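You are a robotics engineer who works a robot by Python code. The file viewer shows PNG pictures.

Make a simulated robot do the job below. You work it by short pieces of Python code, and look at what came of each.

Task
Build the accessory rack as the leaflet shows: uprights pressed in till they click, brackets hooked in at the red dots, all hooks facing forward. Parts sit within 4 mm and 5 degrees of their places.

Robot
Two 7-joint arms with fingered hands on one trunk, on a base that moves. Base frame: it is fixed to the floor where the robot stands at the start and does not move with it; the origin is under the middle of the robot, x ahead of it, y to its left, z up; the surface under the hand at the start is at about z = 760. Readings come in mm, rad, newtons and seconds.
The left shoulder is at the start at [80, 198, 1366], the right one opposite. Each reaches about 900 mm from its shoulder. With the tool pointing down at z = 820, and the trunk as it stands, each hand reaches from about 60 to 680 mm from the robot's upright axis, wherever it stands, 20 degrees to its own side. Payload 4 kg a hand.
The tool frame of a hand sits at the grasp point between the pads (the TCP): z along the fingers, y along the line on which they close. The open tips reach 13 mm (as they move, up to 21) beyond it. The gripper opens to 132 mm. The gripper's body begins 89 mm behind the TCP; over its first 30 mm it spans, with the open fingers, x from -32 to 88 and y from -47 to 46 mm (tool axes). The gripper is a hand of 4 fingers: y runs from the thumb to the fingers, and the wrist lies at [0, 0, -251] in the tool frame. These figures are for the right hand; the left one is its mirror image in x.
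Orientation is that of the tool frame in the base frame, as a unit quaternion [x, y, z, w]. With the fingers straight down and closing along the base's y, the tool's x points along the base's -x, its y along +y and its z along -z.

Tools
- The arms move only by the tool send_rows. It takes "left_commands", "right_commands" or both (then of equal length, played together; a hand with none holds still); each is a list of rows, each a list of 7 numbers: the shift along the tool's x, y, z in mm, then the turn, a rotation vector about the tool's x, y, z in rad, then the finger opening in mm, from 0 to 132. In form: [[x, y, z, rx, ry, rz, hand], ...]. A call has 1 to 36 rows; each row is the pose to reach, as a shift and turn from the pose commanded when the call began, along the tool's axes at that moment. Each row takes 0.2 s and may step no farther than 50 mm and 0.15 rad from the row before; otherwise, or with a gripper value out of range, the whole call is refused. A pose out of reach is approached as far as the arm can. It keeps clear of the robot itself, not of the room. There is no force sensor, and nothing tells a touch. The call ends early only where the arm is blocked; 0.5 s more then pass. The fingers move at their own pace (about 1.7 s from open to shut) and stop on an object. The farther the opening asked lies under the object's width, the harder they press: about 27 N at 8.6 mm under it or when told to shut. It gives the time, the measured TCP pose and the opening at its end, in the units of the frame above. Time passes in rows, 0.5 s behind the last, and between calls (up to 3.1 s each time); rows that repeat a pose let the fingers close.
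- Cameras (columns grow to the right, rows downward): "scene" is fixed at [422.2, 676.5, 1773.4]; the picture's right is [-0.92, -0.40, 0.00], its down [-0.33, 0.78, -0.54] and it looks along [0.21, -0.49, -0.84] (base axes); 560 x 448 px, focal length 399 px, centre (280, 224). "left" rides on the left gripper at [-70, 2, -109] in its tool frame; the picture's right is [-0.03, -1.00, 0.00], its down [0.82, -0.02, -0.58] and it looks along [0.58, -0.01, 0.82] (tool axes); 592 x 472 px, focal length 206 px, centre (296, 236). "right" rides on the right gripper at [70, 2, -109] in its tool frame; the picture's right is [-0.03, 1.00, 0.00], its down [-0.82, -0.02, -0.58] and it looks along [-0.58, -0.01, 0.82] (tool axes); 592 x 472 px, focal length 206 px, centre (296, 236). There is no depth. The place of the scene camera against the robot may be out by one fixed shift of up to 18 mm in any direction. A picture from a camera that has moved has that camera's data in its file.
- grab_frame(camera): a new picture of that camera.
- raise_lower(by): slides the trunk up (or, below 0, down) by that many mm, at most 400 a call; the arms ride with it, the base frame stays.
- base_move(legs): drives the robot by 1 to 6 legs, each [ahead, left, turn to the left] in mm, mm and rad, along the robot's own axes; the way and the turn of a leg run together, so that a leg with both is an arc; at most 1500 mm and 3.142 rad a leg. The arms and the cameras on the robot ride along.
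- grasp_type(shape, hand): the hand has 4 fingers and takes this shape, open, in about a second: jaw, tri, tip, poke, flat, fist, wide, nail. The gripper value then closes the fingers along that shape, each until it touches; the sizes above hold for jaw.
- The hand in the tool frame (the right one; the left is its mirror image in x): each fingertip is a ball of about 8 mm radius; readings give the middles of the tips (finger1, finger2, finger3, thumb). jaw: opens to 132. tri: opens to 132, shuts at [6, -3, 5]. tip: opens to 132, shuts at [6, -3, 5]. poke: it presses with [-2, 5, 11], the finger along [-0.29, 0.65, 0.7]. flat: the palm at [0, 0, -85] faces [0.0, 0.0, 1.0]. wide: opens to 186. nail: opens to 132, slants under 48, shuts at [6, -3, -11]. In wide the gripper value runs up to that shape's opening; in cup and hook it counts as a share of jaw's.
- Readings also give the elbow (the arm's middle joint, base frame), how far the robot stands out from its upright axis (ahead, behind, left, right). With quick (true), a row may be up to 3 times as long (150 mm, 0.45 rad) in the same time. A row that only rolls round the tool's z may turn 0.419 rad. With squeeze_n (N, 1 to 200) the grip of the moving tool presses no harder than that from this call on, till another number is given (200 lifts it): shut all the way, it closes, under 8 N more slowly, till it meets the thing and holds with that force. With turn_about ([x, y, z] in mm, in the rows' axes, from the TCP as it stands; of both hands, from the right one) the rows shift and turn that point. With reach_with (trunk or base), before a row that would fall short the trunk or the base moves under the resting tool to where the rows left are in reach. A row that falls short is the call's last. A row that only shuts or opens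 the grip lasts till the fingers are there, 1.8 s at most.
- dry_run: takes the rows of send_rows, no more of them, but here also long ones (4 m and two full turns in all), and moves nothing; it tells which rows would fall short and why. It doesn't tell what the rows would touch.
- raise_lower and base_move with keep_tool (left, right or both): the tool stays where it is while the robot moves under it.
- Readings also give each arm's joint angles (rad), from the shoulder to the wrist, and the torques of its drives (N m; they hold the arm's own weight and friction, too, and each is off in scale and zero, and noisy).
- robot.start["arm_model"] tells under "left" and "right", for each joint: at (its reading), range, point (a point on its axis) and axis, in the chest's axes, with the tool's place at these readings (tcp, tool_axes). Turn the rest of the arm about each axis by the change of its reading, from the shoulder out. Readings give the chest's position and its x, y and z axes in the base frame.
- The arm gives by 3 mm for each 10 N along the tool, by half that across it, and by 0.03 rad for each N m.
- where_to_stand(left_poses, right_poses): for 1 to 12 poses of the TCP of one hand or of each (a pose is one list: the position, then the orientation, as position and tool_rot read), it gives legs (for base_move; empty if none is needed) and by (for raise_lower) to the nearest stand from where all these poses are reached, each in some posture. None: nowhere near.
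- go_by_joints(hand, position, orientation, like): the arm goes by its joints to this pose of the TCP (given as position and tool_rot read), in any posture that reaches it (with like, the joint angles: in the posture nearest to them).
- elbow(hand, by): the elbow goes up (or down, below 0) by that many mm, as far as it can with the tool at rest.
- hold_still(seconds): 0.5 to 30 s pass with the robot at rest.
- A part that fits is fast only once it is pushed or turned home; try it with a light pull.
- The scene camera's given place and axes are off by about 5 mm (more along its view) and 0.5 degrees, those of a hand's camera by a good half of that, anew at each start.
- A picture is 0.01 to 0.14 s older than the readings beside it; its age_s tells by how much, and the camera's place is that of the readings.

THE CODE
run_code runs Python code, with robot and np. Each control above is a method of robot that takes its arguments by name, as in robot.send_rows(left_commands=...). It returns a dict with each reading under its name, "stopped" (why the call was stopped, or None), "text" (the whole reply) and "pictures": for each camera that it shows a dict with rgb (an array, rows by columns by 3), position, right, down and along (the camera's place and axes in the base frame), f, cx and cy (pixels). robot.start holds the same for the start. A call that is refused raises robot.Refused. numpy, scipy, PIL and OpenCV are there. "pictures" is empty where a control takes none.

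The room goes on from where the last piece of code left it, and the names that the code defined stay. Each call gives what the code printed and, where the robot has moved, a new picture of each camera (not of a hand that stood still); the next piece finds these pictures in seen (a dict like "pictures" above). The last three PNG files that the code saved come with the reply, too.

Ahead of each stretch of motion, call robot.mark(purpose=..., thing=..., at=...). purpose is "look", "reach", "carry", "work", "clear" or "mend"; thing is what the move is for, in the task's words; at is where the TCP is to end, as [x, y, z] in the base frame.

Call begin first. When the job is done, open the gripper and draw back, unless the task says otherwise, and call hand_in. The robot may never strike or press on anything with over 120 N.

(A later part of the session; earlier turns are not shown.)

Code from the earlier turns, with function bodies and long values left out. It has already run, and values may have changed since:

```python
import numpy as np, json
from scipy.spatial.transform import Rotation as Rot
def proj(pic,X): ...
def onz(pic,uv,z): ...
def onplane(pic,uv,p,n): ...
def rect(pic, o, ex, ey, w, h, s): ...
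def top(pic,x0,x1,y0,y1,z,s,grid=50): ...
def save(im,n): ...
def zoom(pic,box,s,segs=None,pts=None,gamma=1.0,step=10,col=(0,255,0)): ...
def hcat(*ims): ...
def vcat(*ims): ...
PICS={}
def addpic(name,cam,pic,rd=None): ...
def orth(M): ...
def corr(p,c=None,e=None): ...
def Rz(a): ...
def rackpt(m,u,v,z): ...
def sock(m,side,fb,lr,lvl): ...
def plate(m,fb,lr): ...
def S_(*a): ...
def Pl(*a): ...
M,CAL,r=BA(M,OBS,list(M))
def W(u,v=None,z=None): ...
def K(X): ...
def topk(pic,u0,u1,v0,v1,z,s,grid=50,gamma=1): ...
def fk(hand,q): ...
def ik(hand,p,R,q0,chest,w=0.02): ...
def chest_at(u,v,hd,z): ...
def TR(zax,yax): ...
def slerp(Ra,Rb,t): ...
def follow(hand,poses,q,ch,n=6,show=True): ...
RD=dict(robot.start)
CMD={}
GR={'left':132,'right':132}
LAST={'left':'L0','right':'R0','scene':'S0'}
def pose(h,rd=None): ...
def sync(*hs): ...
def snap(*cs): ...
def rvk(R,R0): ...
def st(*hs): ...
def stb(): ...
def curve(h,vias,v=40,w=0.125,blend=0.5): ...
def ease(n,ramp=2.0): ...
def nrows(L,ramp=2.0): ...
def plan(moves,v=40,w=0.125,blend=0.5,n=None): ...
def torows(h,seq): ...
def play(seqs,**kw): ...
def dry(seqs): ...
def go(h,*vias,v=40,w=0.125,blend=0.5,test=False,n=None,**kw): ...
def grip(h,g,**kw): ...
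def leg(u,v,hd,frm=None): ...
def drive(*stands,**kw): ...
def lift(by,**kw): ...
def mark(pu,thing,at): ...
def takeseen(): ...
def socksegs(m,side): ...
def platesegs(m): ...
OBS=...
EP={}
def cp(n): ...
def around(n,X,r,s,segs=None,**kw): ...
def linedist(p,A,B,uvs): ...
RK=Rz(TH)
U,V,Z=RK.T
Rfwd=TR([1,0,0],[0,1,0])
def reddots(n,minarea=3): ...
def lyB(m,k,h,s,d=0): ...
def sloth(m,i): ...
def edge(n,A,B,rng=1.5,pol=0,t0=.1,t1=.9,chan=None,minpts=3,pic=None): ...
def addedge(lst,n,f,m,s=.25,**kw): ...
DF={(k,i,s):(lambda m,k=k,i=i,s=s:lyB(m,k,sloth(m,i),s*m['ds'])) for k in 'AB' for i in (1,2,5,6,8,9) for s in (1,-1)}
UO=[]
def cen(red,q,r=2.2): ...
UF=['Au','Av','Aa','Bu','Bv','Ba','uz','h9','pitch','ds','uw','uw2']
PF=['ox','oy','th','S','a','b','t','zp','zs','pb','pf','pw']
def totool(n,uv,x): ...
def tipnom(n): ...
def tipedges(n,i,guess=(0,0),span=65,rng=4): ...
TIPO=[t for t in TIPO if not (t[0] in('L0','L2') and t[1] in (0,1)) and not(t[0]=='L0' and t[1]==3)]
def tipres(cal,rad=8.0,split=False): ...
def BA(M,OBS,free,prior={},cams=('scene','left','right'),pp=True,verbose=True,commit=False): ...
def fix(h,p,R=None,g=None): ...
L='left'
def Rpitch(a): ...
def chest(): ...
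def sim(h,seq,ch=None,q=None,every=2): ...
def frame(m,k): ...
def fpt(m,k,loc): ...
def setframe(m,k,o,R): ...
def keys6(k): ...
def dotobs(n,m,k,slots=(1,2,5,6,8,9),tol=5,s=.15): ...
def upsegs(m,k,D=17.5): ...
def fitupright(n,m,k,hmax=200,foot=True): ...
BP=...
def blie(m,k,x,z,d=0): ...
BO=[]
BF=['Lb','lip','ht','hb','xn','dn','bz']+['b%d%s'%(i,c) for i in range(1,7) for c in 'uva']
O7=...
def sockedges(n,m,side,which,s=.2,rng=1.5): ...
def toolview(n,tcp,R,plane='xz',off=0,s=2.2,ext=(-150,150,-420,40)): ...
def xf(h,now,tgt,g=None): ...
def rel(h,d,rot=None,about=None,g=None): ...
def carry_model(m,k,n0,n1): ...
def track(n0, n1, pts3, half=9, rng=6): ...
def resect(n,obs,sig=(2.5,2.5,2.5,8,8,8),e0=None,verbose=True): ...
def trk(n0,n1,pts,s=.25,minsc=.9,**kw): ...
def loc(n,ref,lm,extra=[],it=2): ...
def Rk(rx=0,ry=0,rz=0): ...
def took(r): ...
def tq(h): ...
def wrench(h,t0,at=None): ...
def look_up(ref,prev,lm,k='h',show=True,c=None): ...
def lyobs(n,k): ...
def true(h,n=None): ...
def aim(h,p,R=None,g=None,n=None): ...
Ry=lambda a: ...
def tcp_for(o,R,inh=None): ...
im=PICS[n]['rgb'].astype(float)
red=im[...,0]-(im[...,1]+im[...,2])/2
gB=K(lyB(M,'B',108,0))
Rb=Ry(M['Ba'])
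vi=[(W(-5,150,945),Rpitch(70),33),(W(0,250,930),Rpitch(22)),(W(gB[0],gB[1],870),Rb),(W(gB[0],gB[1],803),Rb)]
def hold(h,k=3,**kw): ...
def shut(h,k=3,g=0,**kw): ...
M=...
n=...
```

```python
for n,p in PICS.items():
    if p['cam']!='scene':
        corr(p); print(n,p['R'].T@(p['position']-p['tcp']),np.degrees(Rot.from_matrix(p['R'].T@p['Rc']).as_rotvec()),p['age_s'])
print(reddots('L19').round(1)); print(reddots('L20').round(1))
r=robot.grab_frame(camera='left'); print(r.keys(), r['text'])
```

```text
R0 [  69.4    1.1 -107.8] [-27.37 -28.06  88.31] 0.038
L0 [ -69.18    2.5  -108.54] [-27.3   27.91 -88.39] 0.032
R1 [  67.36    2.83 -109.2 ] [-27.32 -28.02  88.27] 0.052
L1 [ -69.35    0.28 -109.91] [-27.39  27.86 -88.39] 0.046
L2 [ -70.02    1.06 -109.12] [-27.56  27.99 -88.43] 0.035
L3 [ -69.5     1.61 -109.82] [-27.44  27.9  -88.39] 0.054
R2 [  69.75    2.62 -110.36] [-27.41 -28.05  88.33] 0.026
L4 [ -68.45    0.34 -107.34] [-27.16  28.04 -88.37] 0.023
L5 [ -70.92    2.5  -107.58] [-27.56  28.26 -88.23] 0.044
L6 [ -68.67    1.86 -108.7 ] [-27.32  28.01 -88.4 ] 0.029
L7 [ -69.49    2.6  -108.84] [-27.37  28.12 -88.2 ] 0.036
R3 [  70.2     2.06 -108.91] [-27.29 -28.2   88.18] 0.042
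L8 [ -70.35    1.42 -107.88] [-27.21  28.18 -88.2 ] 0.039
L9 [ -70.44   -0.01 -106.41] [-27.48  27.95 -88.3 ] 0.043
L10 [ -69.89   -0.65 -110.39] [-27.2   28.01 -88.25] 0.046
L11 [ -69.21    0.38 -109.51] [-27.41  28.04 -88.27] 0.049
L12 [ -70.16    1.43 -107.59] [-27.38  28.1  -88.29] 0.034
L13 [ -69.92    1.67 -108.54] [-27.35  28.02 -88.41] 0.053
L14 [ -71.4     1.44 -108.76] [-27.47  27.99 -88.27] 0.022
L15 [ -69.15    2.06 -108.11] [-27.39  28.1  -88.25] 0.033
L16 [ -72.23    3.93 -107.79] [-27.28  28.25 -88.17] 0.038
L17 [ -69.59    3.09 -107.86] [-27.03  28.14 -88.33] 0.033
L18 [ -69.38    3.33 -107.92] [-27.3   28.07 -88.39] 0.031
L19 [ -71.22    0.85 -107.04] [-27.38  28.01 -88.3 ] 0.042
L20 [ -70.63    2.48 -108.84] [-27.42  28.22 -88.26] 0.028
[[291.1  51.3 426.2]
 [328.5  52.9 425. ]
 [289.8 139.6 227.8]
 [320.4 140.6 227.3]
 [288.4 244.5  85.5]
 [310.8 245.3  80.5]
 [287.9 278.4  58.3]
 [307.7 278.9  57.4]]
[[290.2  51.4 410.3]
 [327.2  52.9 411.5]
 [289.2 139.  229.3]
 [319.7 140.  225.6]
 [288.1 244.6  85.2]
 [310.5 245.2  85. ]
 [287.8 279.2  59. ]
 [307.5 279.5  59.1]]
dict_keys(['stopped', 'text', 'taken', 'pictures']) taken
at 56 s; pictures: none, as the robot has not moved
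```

```python
CT={}
for c in('left','right'):
    ps=[p for p in PICS.values() if p['cam']==c]
    CT[c]=(np.mean([p['R'].T@(p['position']-p['tcp']) for p in ps],0),Rot.from_matrix([p['R'].T@p['Rc'] for p in ps]).mean().as_matrix())
print(CT)
CT['right']=(CT['left'][0]*[-1,1,1]*.7+CT['right'][0]*.3,CT['right'][1]); 
def fuse(p):
    if p['cam']=='scene' or p.get('fused'): return
    corr(p); t,Rm=CT[p['cam']]
    R2=p['Rc']@Rm.T; R=slerp(p['R'],R2,.5); tcp=(p['tcp']+p['position']-R2@t)/2
    p['tcp'],p['R']=tcp,R; p['position']=tcp+R@t; p['Rc']=R@Rm; p['right'],p['down'],p['along']=p['Rc'].T; p['fused']=True
for p in PICS.values(): fuse(p)
_addpic=addpic
def addpic(name,cam,pic,rd=None):
    p=_addpic(name,cam,pic,rd); fuse(p); return p
for n in ['L4','L15','L18','L17']:
    for i in range(4):
        e=tipedges(n,i,(0,0),rng=2.5) if n!='L17' else []
        if len(e)>4: TIPO.append((n,i,e))
TIPC={n:PICS[n]['tcp']+tipnom(n)@PICS[n]['R'].T for n in set(t[0] for t in TIPO)}
save(hcat(around('L17',W(0,150,800),(30,30),12,gamma=.6),zoom(cp('L17'),(540,280,592,345),10,gamma=.6)),'a.png')
save(zoom(cp('L17'),(430,150,592,280),8,gamma=.7),'b.png')
```

```text
{'left': (array([ -69.96,    1.63, -108.4 ]), array([[-0.03,  0.82,  0.58],
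       [-1.  , -0.02, -0.01],
       [ 0.  , -0.58,  0.82]])), 'right': (array([  69.18,    2.15, -109.07]), array([[-0.03, -0.82, -0.58],
       [ 1.  , -0.02, -0.01],
       [ 0.  , -0.58,  0.82]]))}
at 56 s; pictures: a.png, b.png
```

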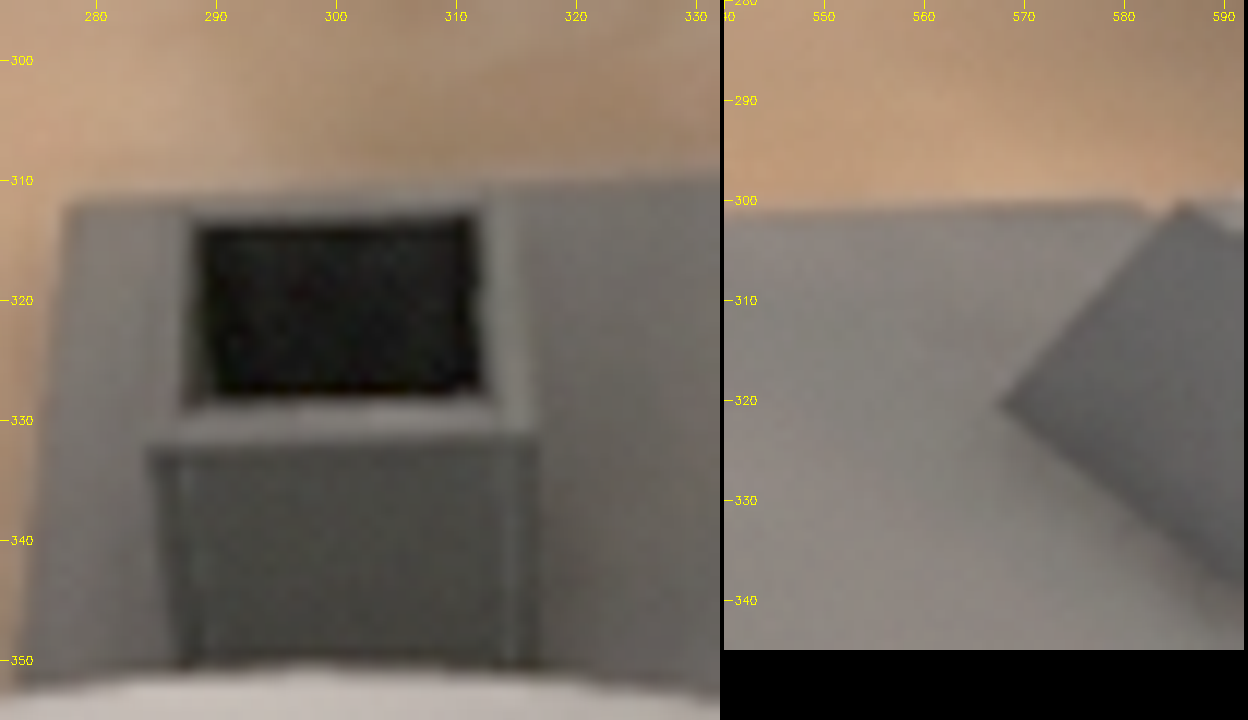

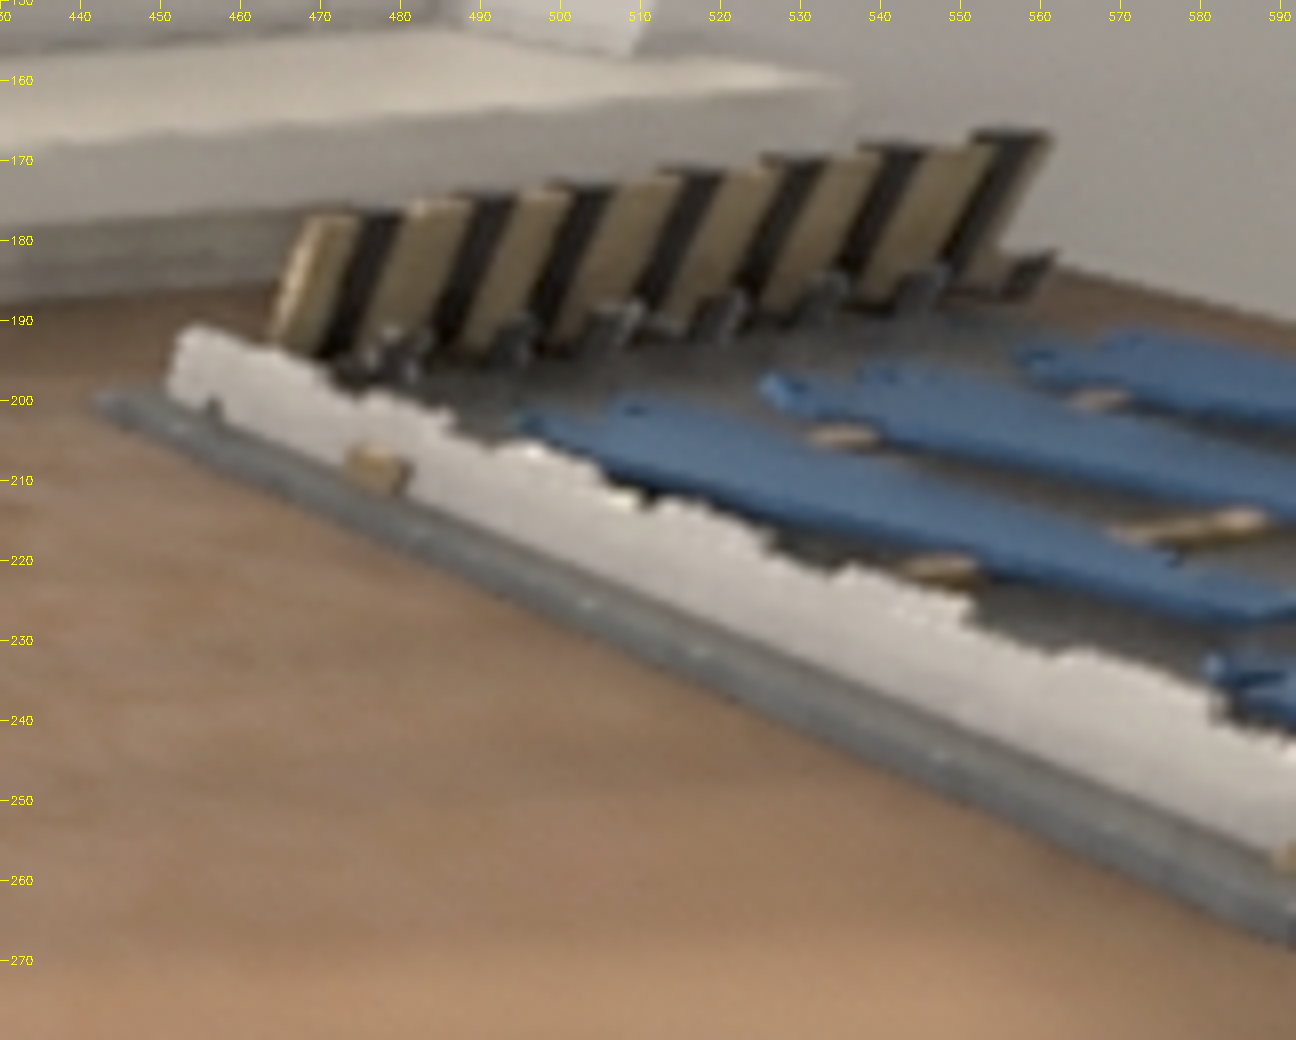

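```python
O17=[('L17',S_(1,1,1,'i'),(288,313.7),.4),('L17',S_(1,1,-1,'i'),(311.7,312.7),.4),('L17',S_(1,-1,-1,'i'),(313.3,327.8),.4),('L17',S_(1,-1,1,'i'),(287,329),.4),('L17',S_(1,-1,1,'o'),(284.2,332.5),.4),('L17',S_(1,-1,-1,'o'),(317,331),.4),
 ('L17',Pl(1,1),(277.3,312.2),.4),('L17',S_(-1,1,1,'o'),(585.3,300.3),.5),('L17',S_(-1,1,1,'b'),(567.7,320.3),.5),('L17',Pl(1,-1),(581.5,300),.7)]
M.update(lx=247,ly=417,lz=762,lrx=0,lry=29.5,lrz=0,lw=420,lh=297,Bu=-109,Bv=465.4,Ba=-.4)
LF=lambda s,t:(lambda m:fpt(m,'l',[0,s*m['lw']/2,t*m['lh']]))
LO=[('L17',LF(1,1),(78.3,107),.7),('L17',LF(-1,1),(266,91),.7),('L17',LF(1,0),(84.3,244.5),.9),('S0',LF(1,1),(52.4,243.6),.7),('S0',LF(-1,1),(203,141),.7),('S0',LF(-1,0),(249.6,229),.7),('S0',LF(1,0),(130.4,329.4),.7),('L7',LF(-1,1),(112,66),.7),('L7',LF(-1,0),(120.5,222.5),.7)]
ESIG=np.array([1.3,1.3,1.3,4,4,4.])
M['uw']=25.6
ALL=OBS+UO+BO+O7+O17+LO; ALLF=PF+UF+BF+['tr']+keys6('l')+['lw','lh']
M,rs=BA(M,ALL,ALLF,prior={'pitch':(32,.05),'S':(300,.3),'tr':(8,.1)},commit=True); M['uw']=25.0
for n in sorted(set(o[0] for o in ALL)): 
    if n in EP: print(n,RK.T@EP[n][:3],RK.T@EP[n][3:])
print([ (t[0],t[1],round(float(np.median(r)),1)) for t,r in zip(TIPO,tipres(CAL,M['tr'],True))])
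print(K(rackpt(M,0,M['S']/2,M['zs'])),K(rackpt(M,0,-M['S']/2,M['zs'])))
```

```text
ox=450.54(0.61) oy=50.31(0.59) th=-19.94(0.09) S=299.92(0.27) a=24.31(0.15) b=31.02(0.18) t=3.22(0.09) zp=767.27(0.75) zs=798.90(0.70) pb=38.61(0.26) pf=158.41(0.62) pw=358.49(0.59) Au=-108.44(1.00) Av=513.10(0.91) Aa=-0.33(0.11) Bu=-108.70(0.96) Bv=465.10(0.89) Ba=-0.34(0.11) uz=784.90(1.02) h9=67.14(0.33) pitch=32.00(0.05) ds=7.40(0.03) uw=25.67(0.18) uw2=25.79(0.25) Lb=125.68(0.72) lip=5.14(1.22) ht=22.10(1.32) hb=58.60(0.65) xn=105.18(0.69) dn=10.27(1.12) bz=777.74(1.09) b1u=167.70(1.26) b1v=-365.12(1.08) b1a=11.38(0.58) b2u=182.06(1.36) b2v=-448.52(1.23) b2a=11.02(0.58) b3u=196.45(1.47) b3v=-530.93(1.47) b3a=11.09(0.60) b4u=312.26(1.73) b4v=-339.99(1.24) b4a=11.48(0.66) b5u=326.89(1.80) b5v=-422.73(1.33) b5a=11.34(0.66) b6u=341.81(2.00) b6v=-504.59(1.75) b6a=12.54(0.98) tr=8.04(0.04) lx=247.28(1.46) ly=416.93(1.17) lz=763.56(1.74) lrx=-0.09(0.19) lry=29.76(0.34) lrz=-0.51(0.30) lw=419.53(1.46) lh=300.40(1.45)
scene [-2.03 15.06 -5.54  0.09 -4.51 -6.67] sd [3.26 4.14 1.64 3.64 2.72 1.87]
left [-1.2  -0.14 -4.54  7.    2.53 -3.  ] sd [0.24 0.31 0.22 2.14 1.62 0.96]
right [ 0.4   0.32 -2.7   7.58 -0.75 -4.62] sd [0.48 0.44 0.21 3.05 2.71 1.1 ]
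rms {'L0': 0.86, 'L1': 0.9, 'L17': 0.77, 'L2': 0.27, 'L3': 0.28, 'L7': 0.8, 'R0': 0.81, 'R1': 0.86, 'S0': 0.45, 'S1': 0.62}
L0 [ 0.76  0.43 -0.46] [-1.64  0.49 -0.97]
L1 [ 0.31 -0.2   0.75] [ 2.04  0.69 -1.34]
L17 [-1.6   0.05 -0.78] [-1.44  1.24 -1.83]
L2 [-0.41  0.2  -0.3 ] [ 0.5   1.22 -0.98]
L3 [ 0.76 -0.36  0.47] [-0.65  2.19 -0.46]
L7 [-1.44  0.12  0.35] [ 0.03  1.61 -1.06]
R0 [ 0.96  0.   -0.16] [ 0.55 -0.65 -0.42]
R1 [ 0.76 -0.39  0.19] [-0.17 -1.23  0.91]
[('L0', 2, -0.4), ('L1', 0, 0.7), ('L1', 1, -0.2), ('L1', 2, 0.3), ('L1', 3, 0.2), ('L2', 2, -1.0), ('L2', 3, 0.1), ('L3', 0, 1.3), ('L3', 1, 1.2), ('L3', 2, -1.1), ('L3', 3, -0.4), ('R0', 0, 0.1), ('R0', 1, -0.0), ('R0', 2, 0.3), ('R0', 3, 0.3), ('R1', 0, 0.9), ('R1', 1, -0.6), ('R1', 2, -0.6), ('R1', 3, 0.2), ('L4', 0, -0.2), ('L4', 1, -0.2), ('L4', 2, 0.6), ('L4', 3, -0.3), ('L15', 0, 0.6), ('L15', 1, -0.5), ('L15', 2, 0.1), ('L15', 3, 0.4), ('L18', 0, -0.9), ('L18', 1, -0.9), ('L18', 2, -0.1), ('L18', 3, 0.5)]
[  1.76 150.82 798.9 ] [   2.27 -149.1   798.9 ]
at 56 s; pictures: none, as the robot has not moved
```

```python
def true(h,n=None):
    c=cp(n or LAST[h]); p=PICS[n or LAST[h]]; e=EP.get(n or LAST[h],np.zeros(6)); dR=Rot.from_rotvec(e[3:]/1000).as_matrix()
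    return c['position']+dR@(p['tcp']-corr(p)['position']), dR@p['R']
def xf(h,now,tgt,g=None):
    dR=tgt[1]@now[1].T; pm,Rm=true(h); pc,Rc=CMD[h]
    return (pc+(tgt[0]+dR@(pm-now[0])-pm), dR@Rc, g)
lo,lR=frame(M,'l'); LN=lR[:,0]
LMfix=[(blie(M,k,*BP[i](M)),Z) for k,i in [('b1',1),('b2',1),('b2',3),('b3',3),('b6',1),('b5',1),('b6',4)]]+[(onplane(cp('L7'),uv,lo,LN),LN) for uv in [(25,75),(85,110),(100,88),(88,150),(80,180),(35,150)]]
loc('L14','L7',LMfix); M,ob=fitupright('L14',M,'r',foot=False)
LM17=[(onplane(cp('L17'),uv,lo,LN),LN) for uv in [(95,113),(187,105),(104,140),(245,130),(250,112),(243,172),(108,180),(110,222),(150,178),(195,178)]]
LM17+=[(plate(M,1,1),Z),(sock(M,-1,1,1,'b'),V),(sock(M,-1,1,1,'o'),V),(onz(cp('L17'),(445,200),767),Z),(onz(cp('L17'),(545,220),777),Z),(onz(cp('L17'),(530,200),777),Z)]
n='L20'; pm,Rm=true(L,n); setframe(M,'h',pm+Rm@[108,-1.5,-2],Rm@Rfwd.T@RK); M,ob=fitupright(n,M,'h'); o,R=frame(M,'h')
INH=(Rm.T@(o-pm),Rm.T@R); print(INH[0],np.degrees(Rot.from_matrix(Rm.T@R@(Rfwd.T@RK).T).as_rotvec()))
SC=K(rackpt(M,0,M['S']/2,M['zs'])); CI=SC+[-9.3,-12.8,0]
Rt=Rk(4,-5,0); pt,Rh=tcp_for(W(CI+[2,2.3,9])+Rt@[0,12.5,0],Rt); print(K(pt))
CMD[L]=true(L); p0=K(CMD[L][0])
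vi=[(W(-3,455,865),Rpitch(2)),(W(0,250,930),Rpitch(22)),(W(0,150,950),Rpitch(65)),(pt+Z*25,Rh),(pt,Rh)]
mark('carry','upright',W(-2,152,874))
go(L,*vi,v=33,w=.11); snap(L); st(L); n=LAST[L]; loc(n,'L17',LM17); carry_model(M,'h','L20',n)
M,ob=fitupright(n,M,'h'); print('corner-CI',K(fpt(M,'h',[0,-12.5,0]))-CI)
save(hcat(around(n,W(0,150,800),(30,35),12,upsegs(M,'h')+socksegs(M,1)+platesegs(M),gamma=.7),around(n,W(0,150,800),(30,35),12,gamma=.7)),'a.png')
```

```text
L14 shift [-1.07 -0.99  1.7 ] rot [-0.73  5.72  1.22] sd [0.35 0.82 0.56 0.92 1.27 1.05] rms 1.54 n 9
rx=-7.02(0.22) ry=-149.76(0.11) rz=768.45(0.03) rrx=-0.10(0.04) rry=0.06(0.11) rrz=-0.59(0.57)
rms {'L14': 1.55}
hx=-110.41(0.03) hy=483.19(0.09) hz=805.84(0.18) hrx=1.72(0.45) hry=91.07(0.10) hrz=-1.82(0.44)
rms {'L20': 0.41}
[109.06  -1.73  -4.8 ] [0.1  0.64 0.02]
[-11.52 146.95 917.64]
left at [-12.49 147.66 917.2 ] -cmd [-0.97  0.71 -0.44] rot-cmd [ 0.14 -0.29 -0.37] w 23.9 q [-0.36 -0.25 -0.14  1.86  0.93  0.47  0.33]
L21 shift [-1.63 -2.66 -1.62] rot [-0.36  0.5   2.71] sd [0.25 0.39 0.45 0.65 0.94 0.59] rms 0.84 n 15
hx=-6.60(0.18) hy=151.62(0.09) hz=807.04(0.03) hrx=4.16(0.04) hry=-5.47(0.10) hrz=-0.59(0.59)
rms {'L21': 0.88}
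corner-CI [0.86 1.14 7.22]
at 61 s; pictures: scene, left, a.png
```

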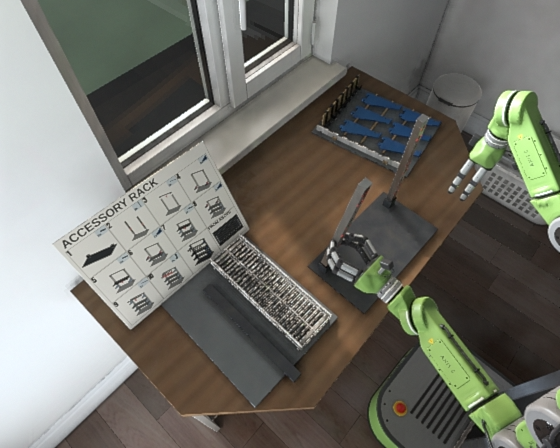

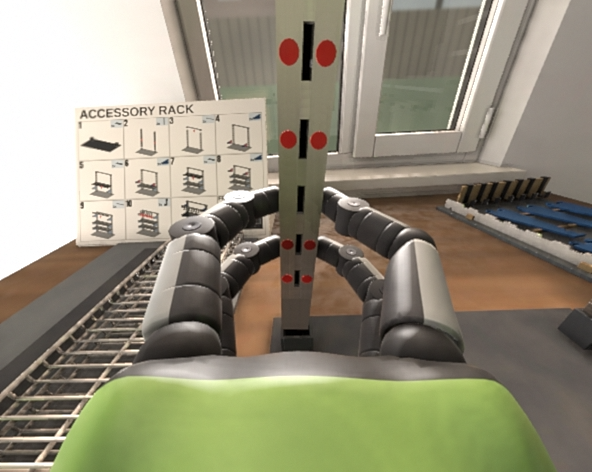

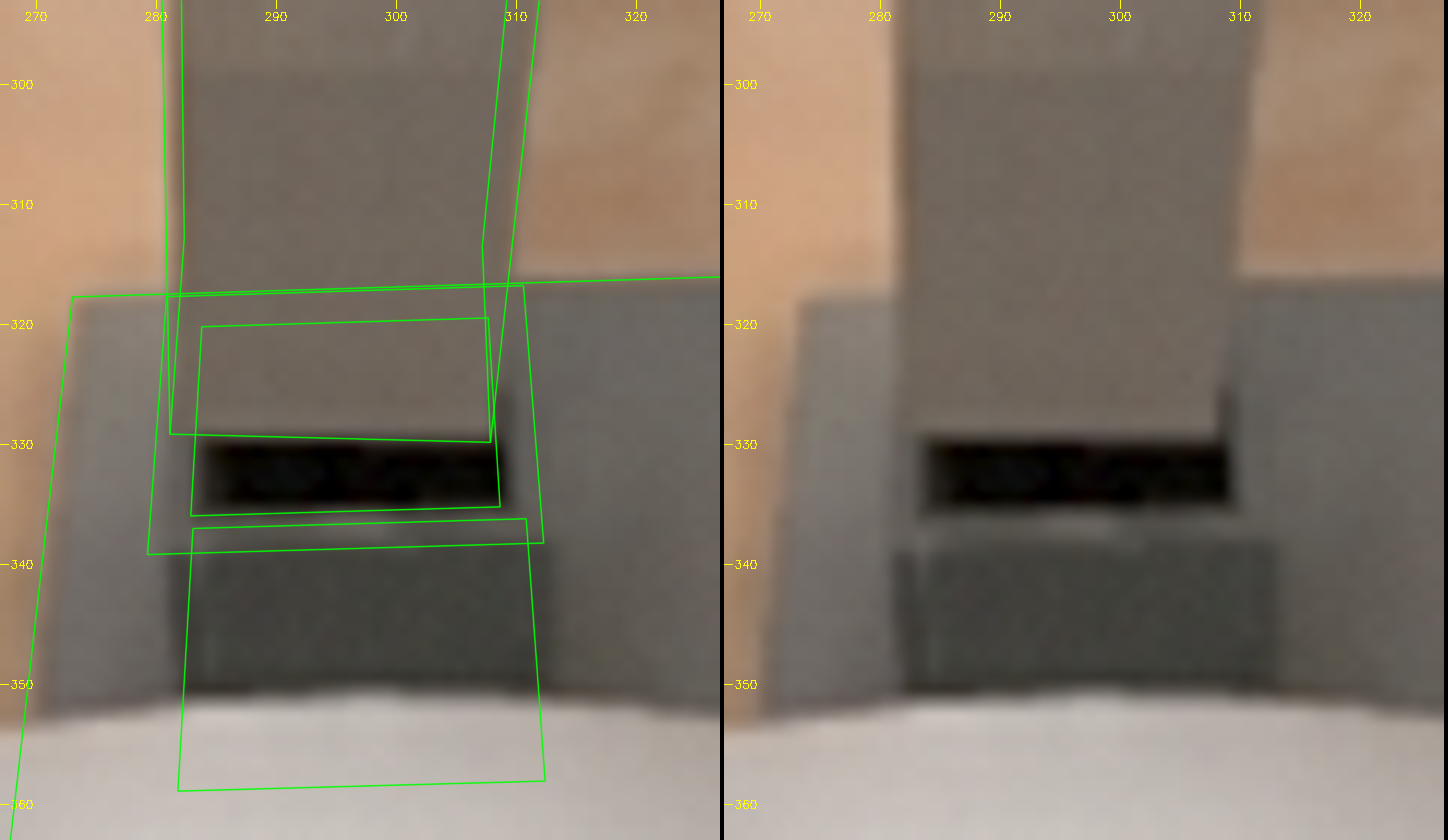

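```python
o,R=frame(M,'h'); cor=o+R@[0,-12.5,0]; CI=CI+[0,-.7,0]; Rt=Rk(4,-5,-0.2); Rt2=Rk(1.8,-2.3,-.2)
t0=tq(L); mark('work','upright',W(-2,152,876))
vs=[xf(L,(cor,R),(W(CI+[2,2.4,1.5]),Rt)),xf(L,(cor,R),(W(CI+[2,2.4,-1.7]),Rt)),xf(L,(cor,R),(W(CI+[-2.3,-1.6,-2.3]),Rt)),xf(L,(cor,R),(W(CI+[-2.3,-1.4,-5]),Rt)),xf(L,(cor,R),(W(CI+[-2.4,-1.2,-6]),Rt2))]
go(L,*vs,v=2.5,w=.03,blend=.15)
n=look_up('L21','L21',LM17,c=W(0,150,800)); print(tq(L),wrench(L,t0)); print('corner-CI',K(fpt(M,'h',[0,-12.5,0]))-CI)
```

```text
left at [ -8.71 148.08 904.3 ] -cmd [ 0.06 -0.33 -0.02] rot-cmd [ 0.47 -0.54  0.09] w 23.8 q [-0.36 -0.25 -0.13  1.84  1.07  0.46  0.24]
L22 shift [-1.58 -1.33 -0.71] rot [-0.52 -0.41  0.12] sd [0.22 0.32 0.4  0.6  0.85 0.49] rms 0.54 n 15
hx=-6.70(0.22) hy=150.25(0.11) hz=793.55(0.03) hrx=2.42(0.04) hry=-3.66(0.11) hrz=0.97(0.56)
rms {'L22': 1.31}
[-0.38  4.51  7.06  8.22 -0.44  0.19  0.15] (array([-0.33, -2.08, -1.67]), array([-0.13, -0.41,  0.27]))
corner-CI [ 1.07  0.44 -5.88]
at 63 s; pictures: scene, left, a.png
```

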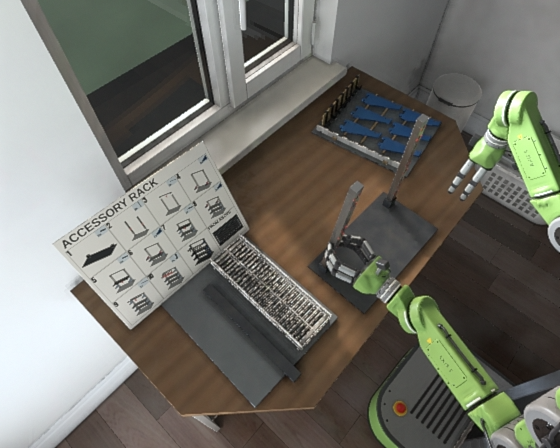

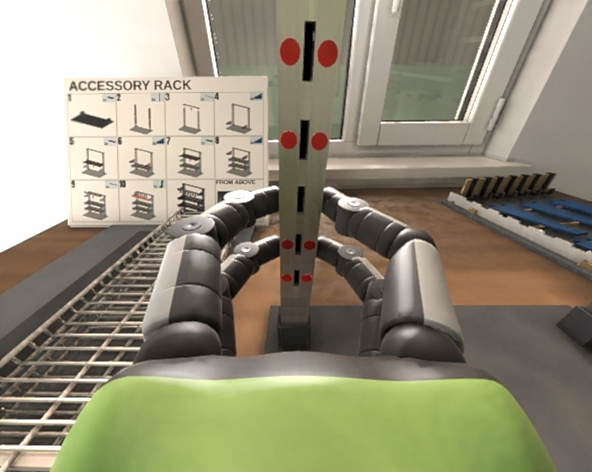

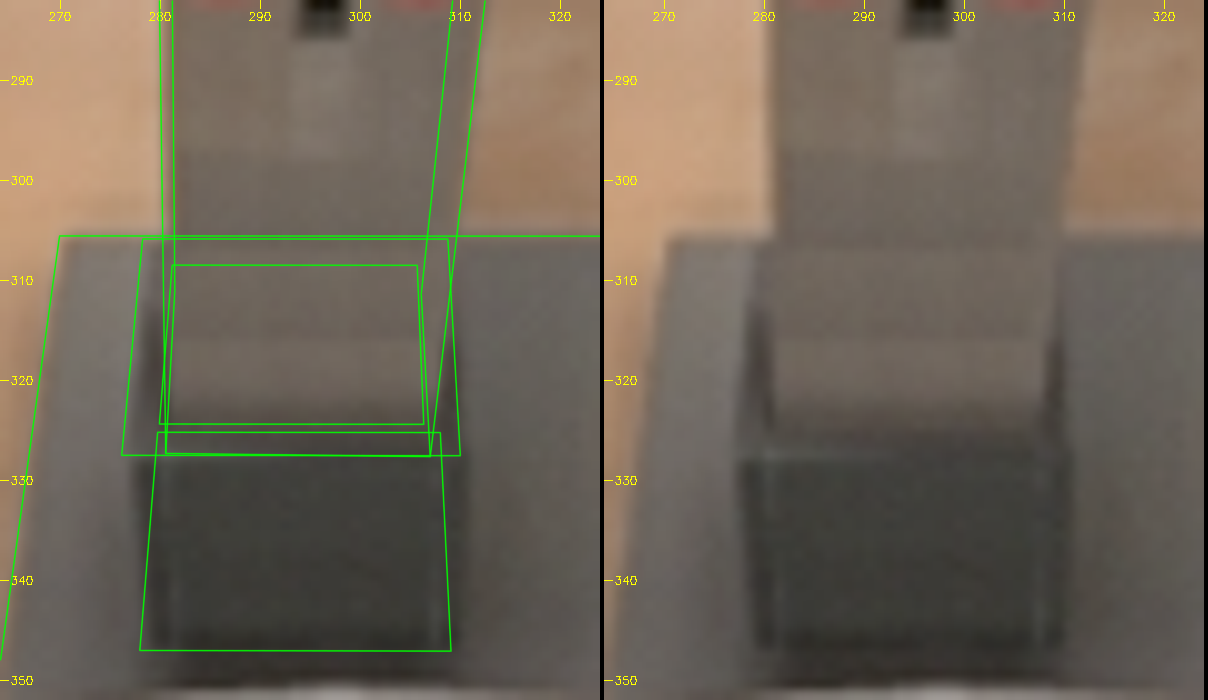

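```python
a=rel(L,[2.6,1.3,-3],rot=[-2.0,2.75,0],about=W(1.8,150.3,794))
go(L,a,(a[0]-Z*20,a[1]),(a[0]-Z*31,a[1]),v=4,w=.025,blend=.3)
n=look_up('L22','L22',LM17,c=W(0,150,800)); print(tq(L),wrench(L,t0))
```

```text
left at [ -2.73 152.71 875.6 ] -cmd [-1.87 -0.86  4.9 ] rot-cmd [-0.01 -0.94 -0.15] w 23.9 q [-0.33 -0.21 -0.14  1.77  1.02  0.43  0.36]
L23 shift [-0.5  -1.53  0.26] rot [0.41 0.41 2.4 ] sd [0.19 0.29 0.36 0.58 0.77 0.48] rms 1.08 n 15
hx=-6.62(0.22) hy=150.00(0.10) hz=766.52(0.03) hrx=-0.03(0.03) hry=-0.17(0.11) hrz=0.87(0.56)
rms {'L23': 0.95}
[ 0.56  1.54  2.17  1.62  0.71 -0.35  0.12] (array([  7.98,  -1.89, -15.25]), array([-0.11, -0.55,  0.71]))
at 66 s; pictures: scene, left, a.png
```

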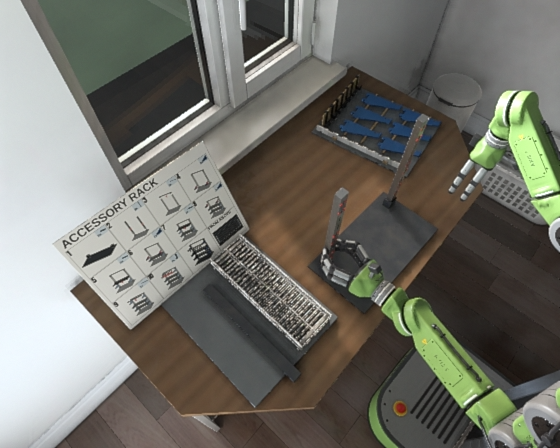

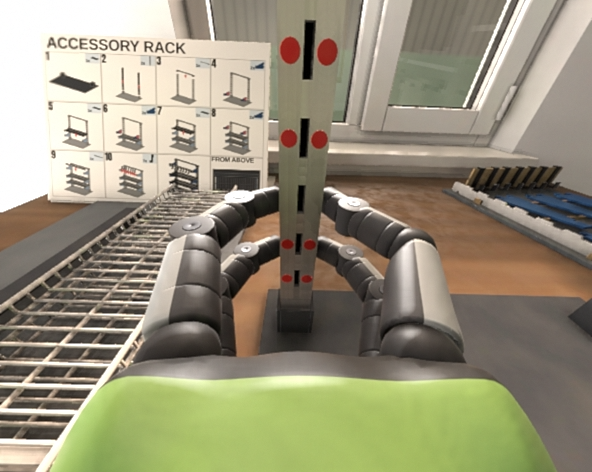

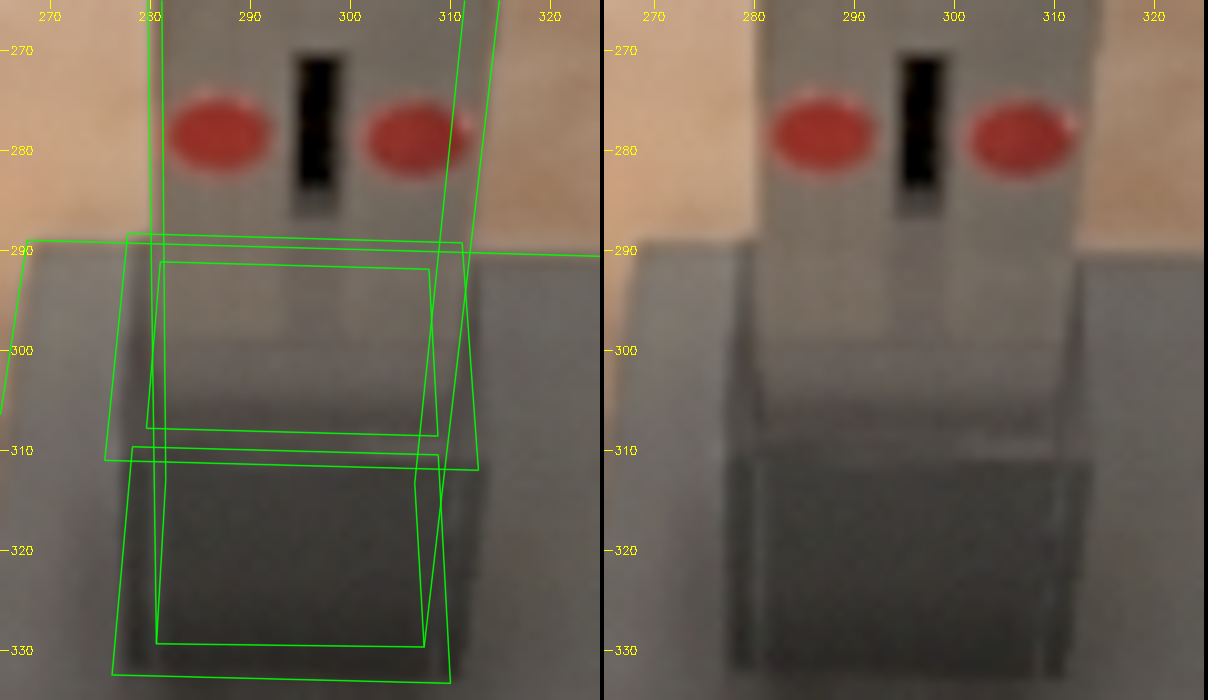

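```python
go(L,rel(L,[-1.5,0,11.5]),v=4)
n=look_up('L23','L23',LM17,c=W(0,150,800)); print(tq(L),wrench(L,t0))
```

```text
left at [ -4.82 152.59 884.8 ] -cmd [-2.45 -0.99  2.6 ] rot-cmd [-0.06 -0.7  -0.14] w 23.9 q [-0.33 -0.23 -0.13  1.81  1.11  0.42  0.28]
L24 shift [-0.13 -1.3  -1.36] rot [0.98 1.13 2.27] sd [0.19 0.29 0.36 0.56 0.77 0.47] rms 0.54 n 15
hx=-6.53(0.23) hy=150.40(0.11) hz=773.44(0.03) hrx=-0.16(0.04) hry=-0.93(0.12) hrz=0.36(0.67)
rms {'L24': 1.34}
[ 0.47  5.05  6.95  8.25 -0.42  0.27  0.08] (array([ 2.08, -0.44, -1.85]), array([-0.04, -0.3 ,  0.09]))
at 68 s; pictures: scene, left, a.png
```

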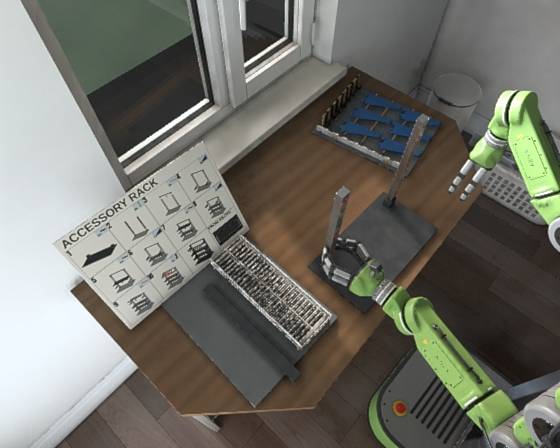

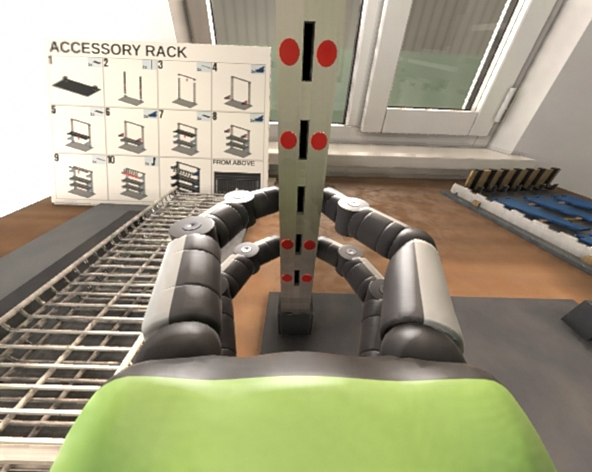

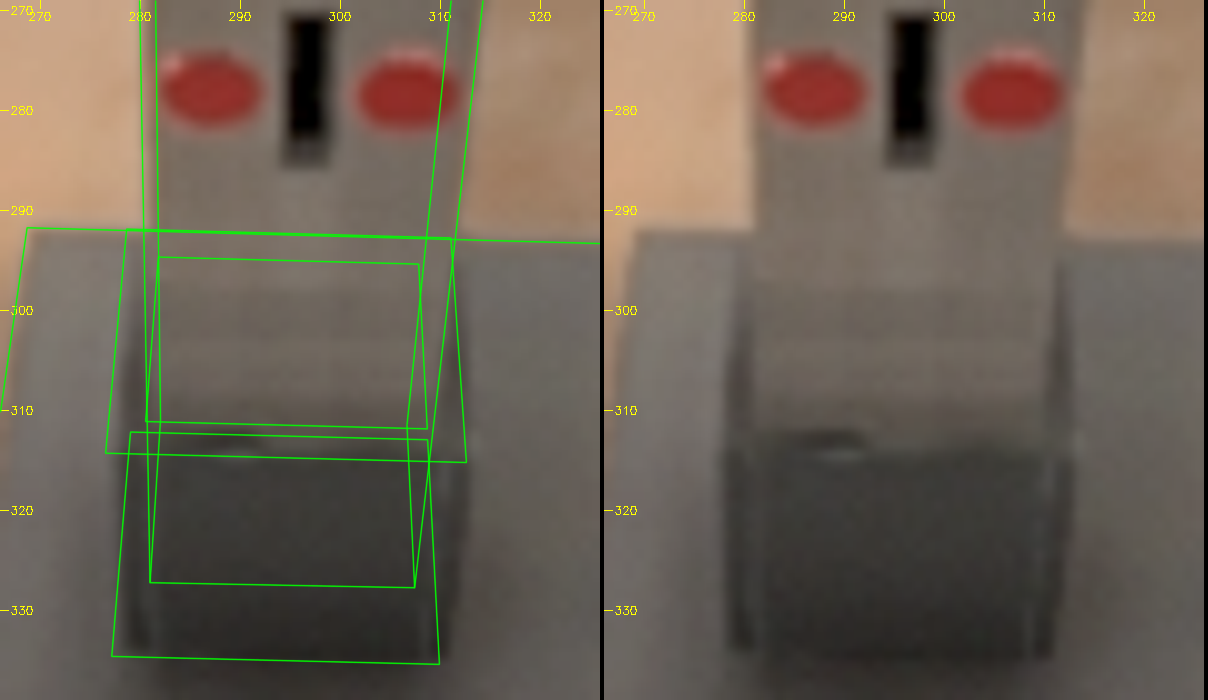

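```python
go(L,rel(L,[0.5,0,-18],rot=[0,0.5,0],about=W(1.8,150.3,790)),v=3.5)
n=look_up('L23','L24',LM17,c=W(0,150,800)); print(tq(L),wrench(L,t0))
go(L,rel(L,[0,0,16]),v=5)
n=look_up('L23',n,LM17,c=W(0,150,800)); print(tq(L),wrench(L,t0))
```

```text
left at [ -2.09 152.41 875.7 ] -cmd [-1.03 -1.16 11.46] rot-cmd [ 0.   -1.52  0.02] w 23.9 q [-0.33 -0.21 -0.14  1.76  1.02  0.43  0.36]
L25 shift [-0.85 -1.45 -0.23] rot [0.11 0.93 1.87] sd [0.18 0.26 0.32 0.52 0.7  0.42] rms 0.23 n 15
hx=-6.57(0.22) hy=150.07(0.10) hz=766.51(0.03) hrx=-0.01(0.03) hry=-0.17(0.11) hrz=0.33(0.56)
rms {'L25': 1.06}
[ 0.14 -3.58 -2.6  -3.96  1.7  -1.74  0.1 ] (array([  9.13,  -2.56, -25.31]), array([-0.11, -0.09,  0.38]))
left at [ -2.48 152.59 877.7 ] -cmd [-1.42 -0.98 -2.54] rot-cmd [ 0.09 -0.18 -0.14] w 23.9 q [-0.33 -0.23 -0.12  1.79  1.13  0.41  0.26]
L26 shift [ 0.11 -1.05 -1.26] rot [1.53 0.11 1.32] sd [0.18 0.27 0.33 0.53 0.71 0.44] rms 0.52 n 15
hx=-6.40(0.24) hy=149.95(0.10) hz=766.57(0.03) hrx=-0.03(0.03) hry=-0.19(0.12) hrz=0.85(0.62)
rms {'L26': 0.99}
[ 0.76  8.39 10.8  12.78 -1.04  0.86  0.07] (array([0.64, 0.47, 6.89]), array([-0.04, -0.17,  0.03]))
at 71 s; pictures: scene, left, a.png
```

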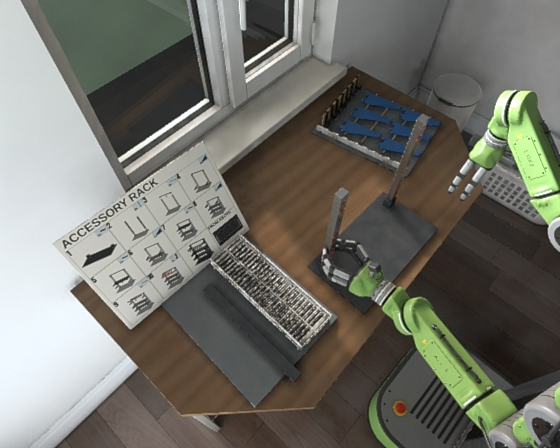

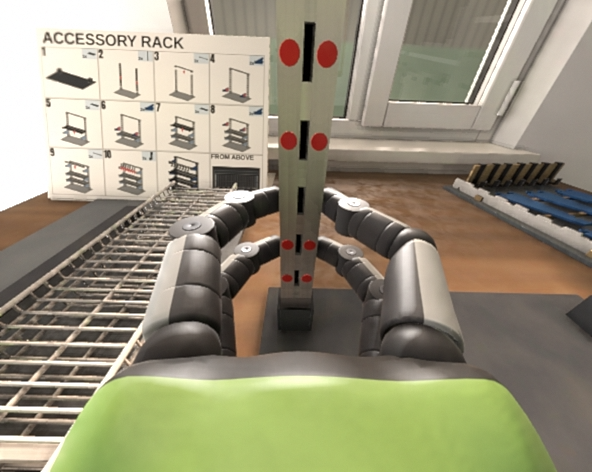

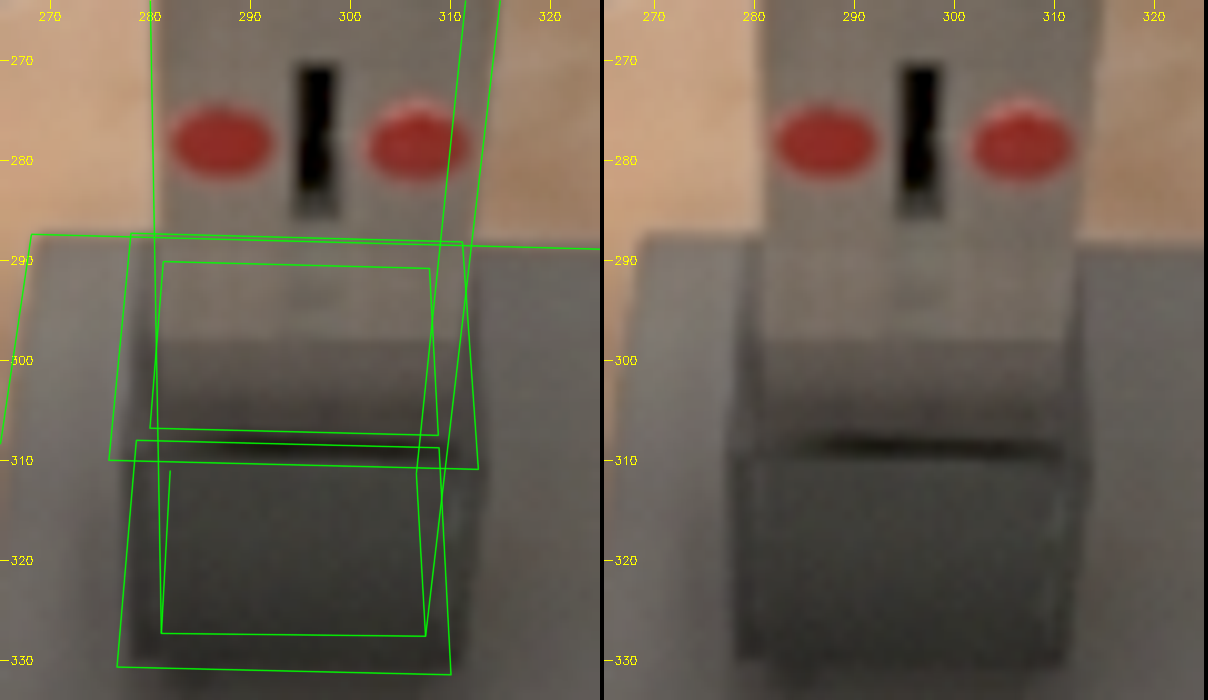

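```python
for a,b in zip(keys6('q'),keys6('h')): M[a]=M[b]
M.update(qrz=0,rrz=0)
snap('scene'); n=LAST['scene']
save(vcat(zoom(cp('L26'),(0,185,200,330),7,gamma=.7)),'a.png')
save(hcat(around(n,W(2,150,1100),(25,25),12,upsegs(M,'q',18),gamma=.8),around(n,W(2,150,1100),(25,25),12,gamma=.8),around(n,W(2,-150,1100),(20,25),12,upsegs(M,'r',18),gamma=.8)),'b.png')
save(zoom(cp('L17'),(0,220,180,380),7,gamma=.6),'c.png')
```

```text
at 71 s; pictures: a.png, b.png, c.png
```

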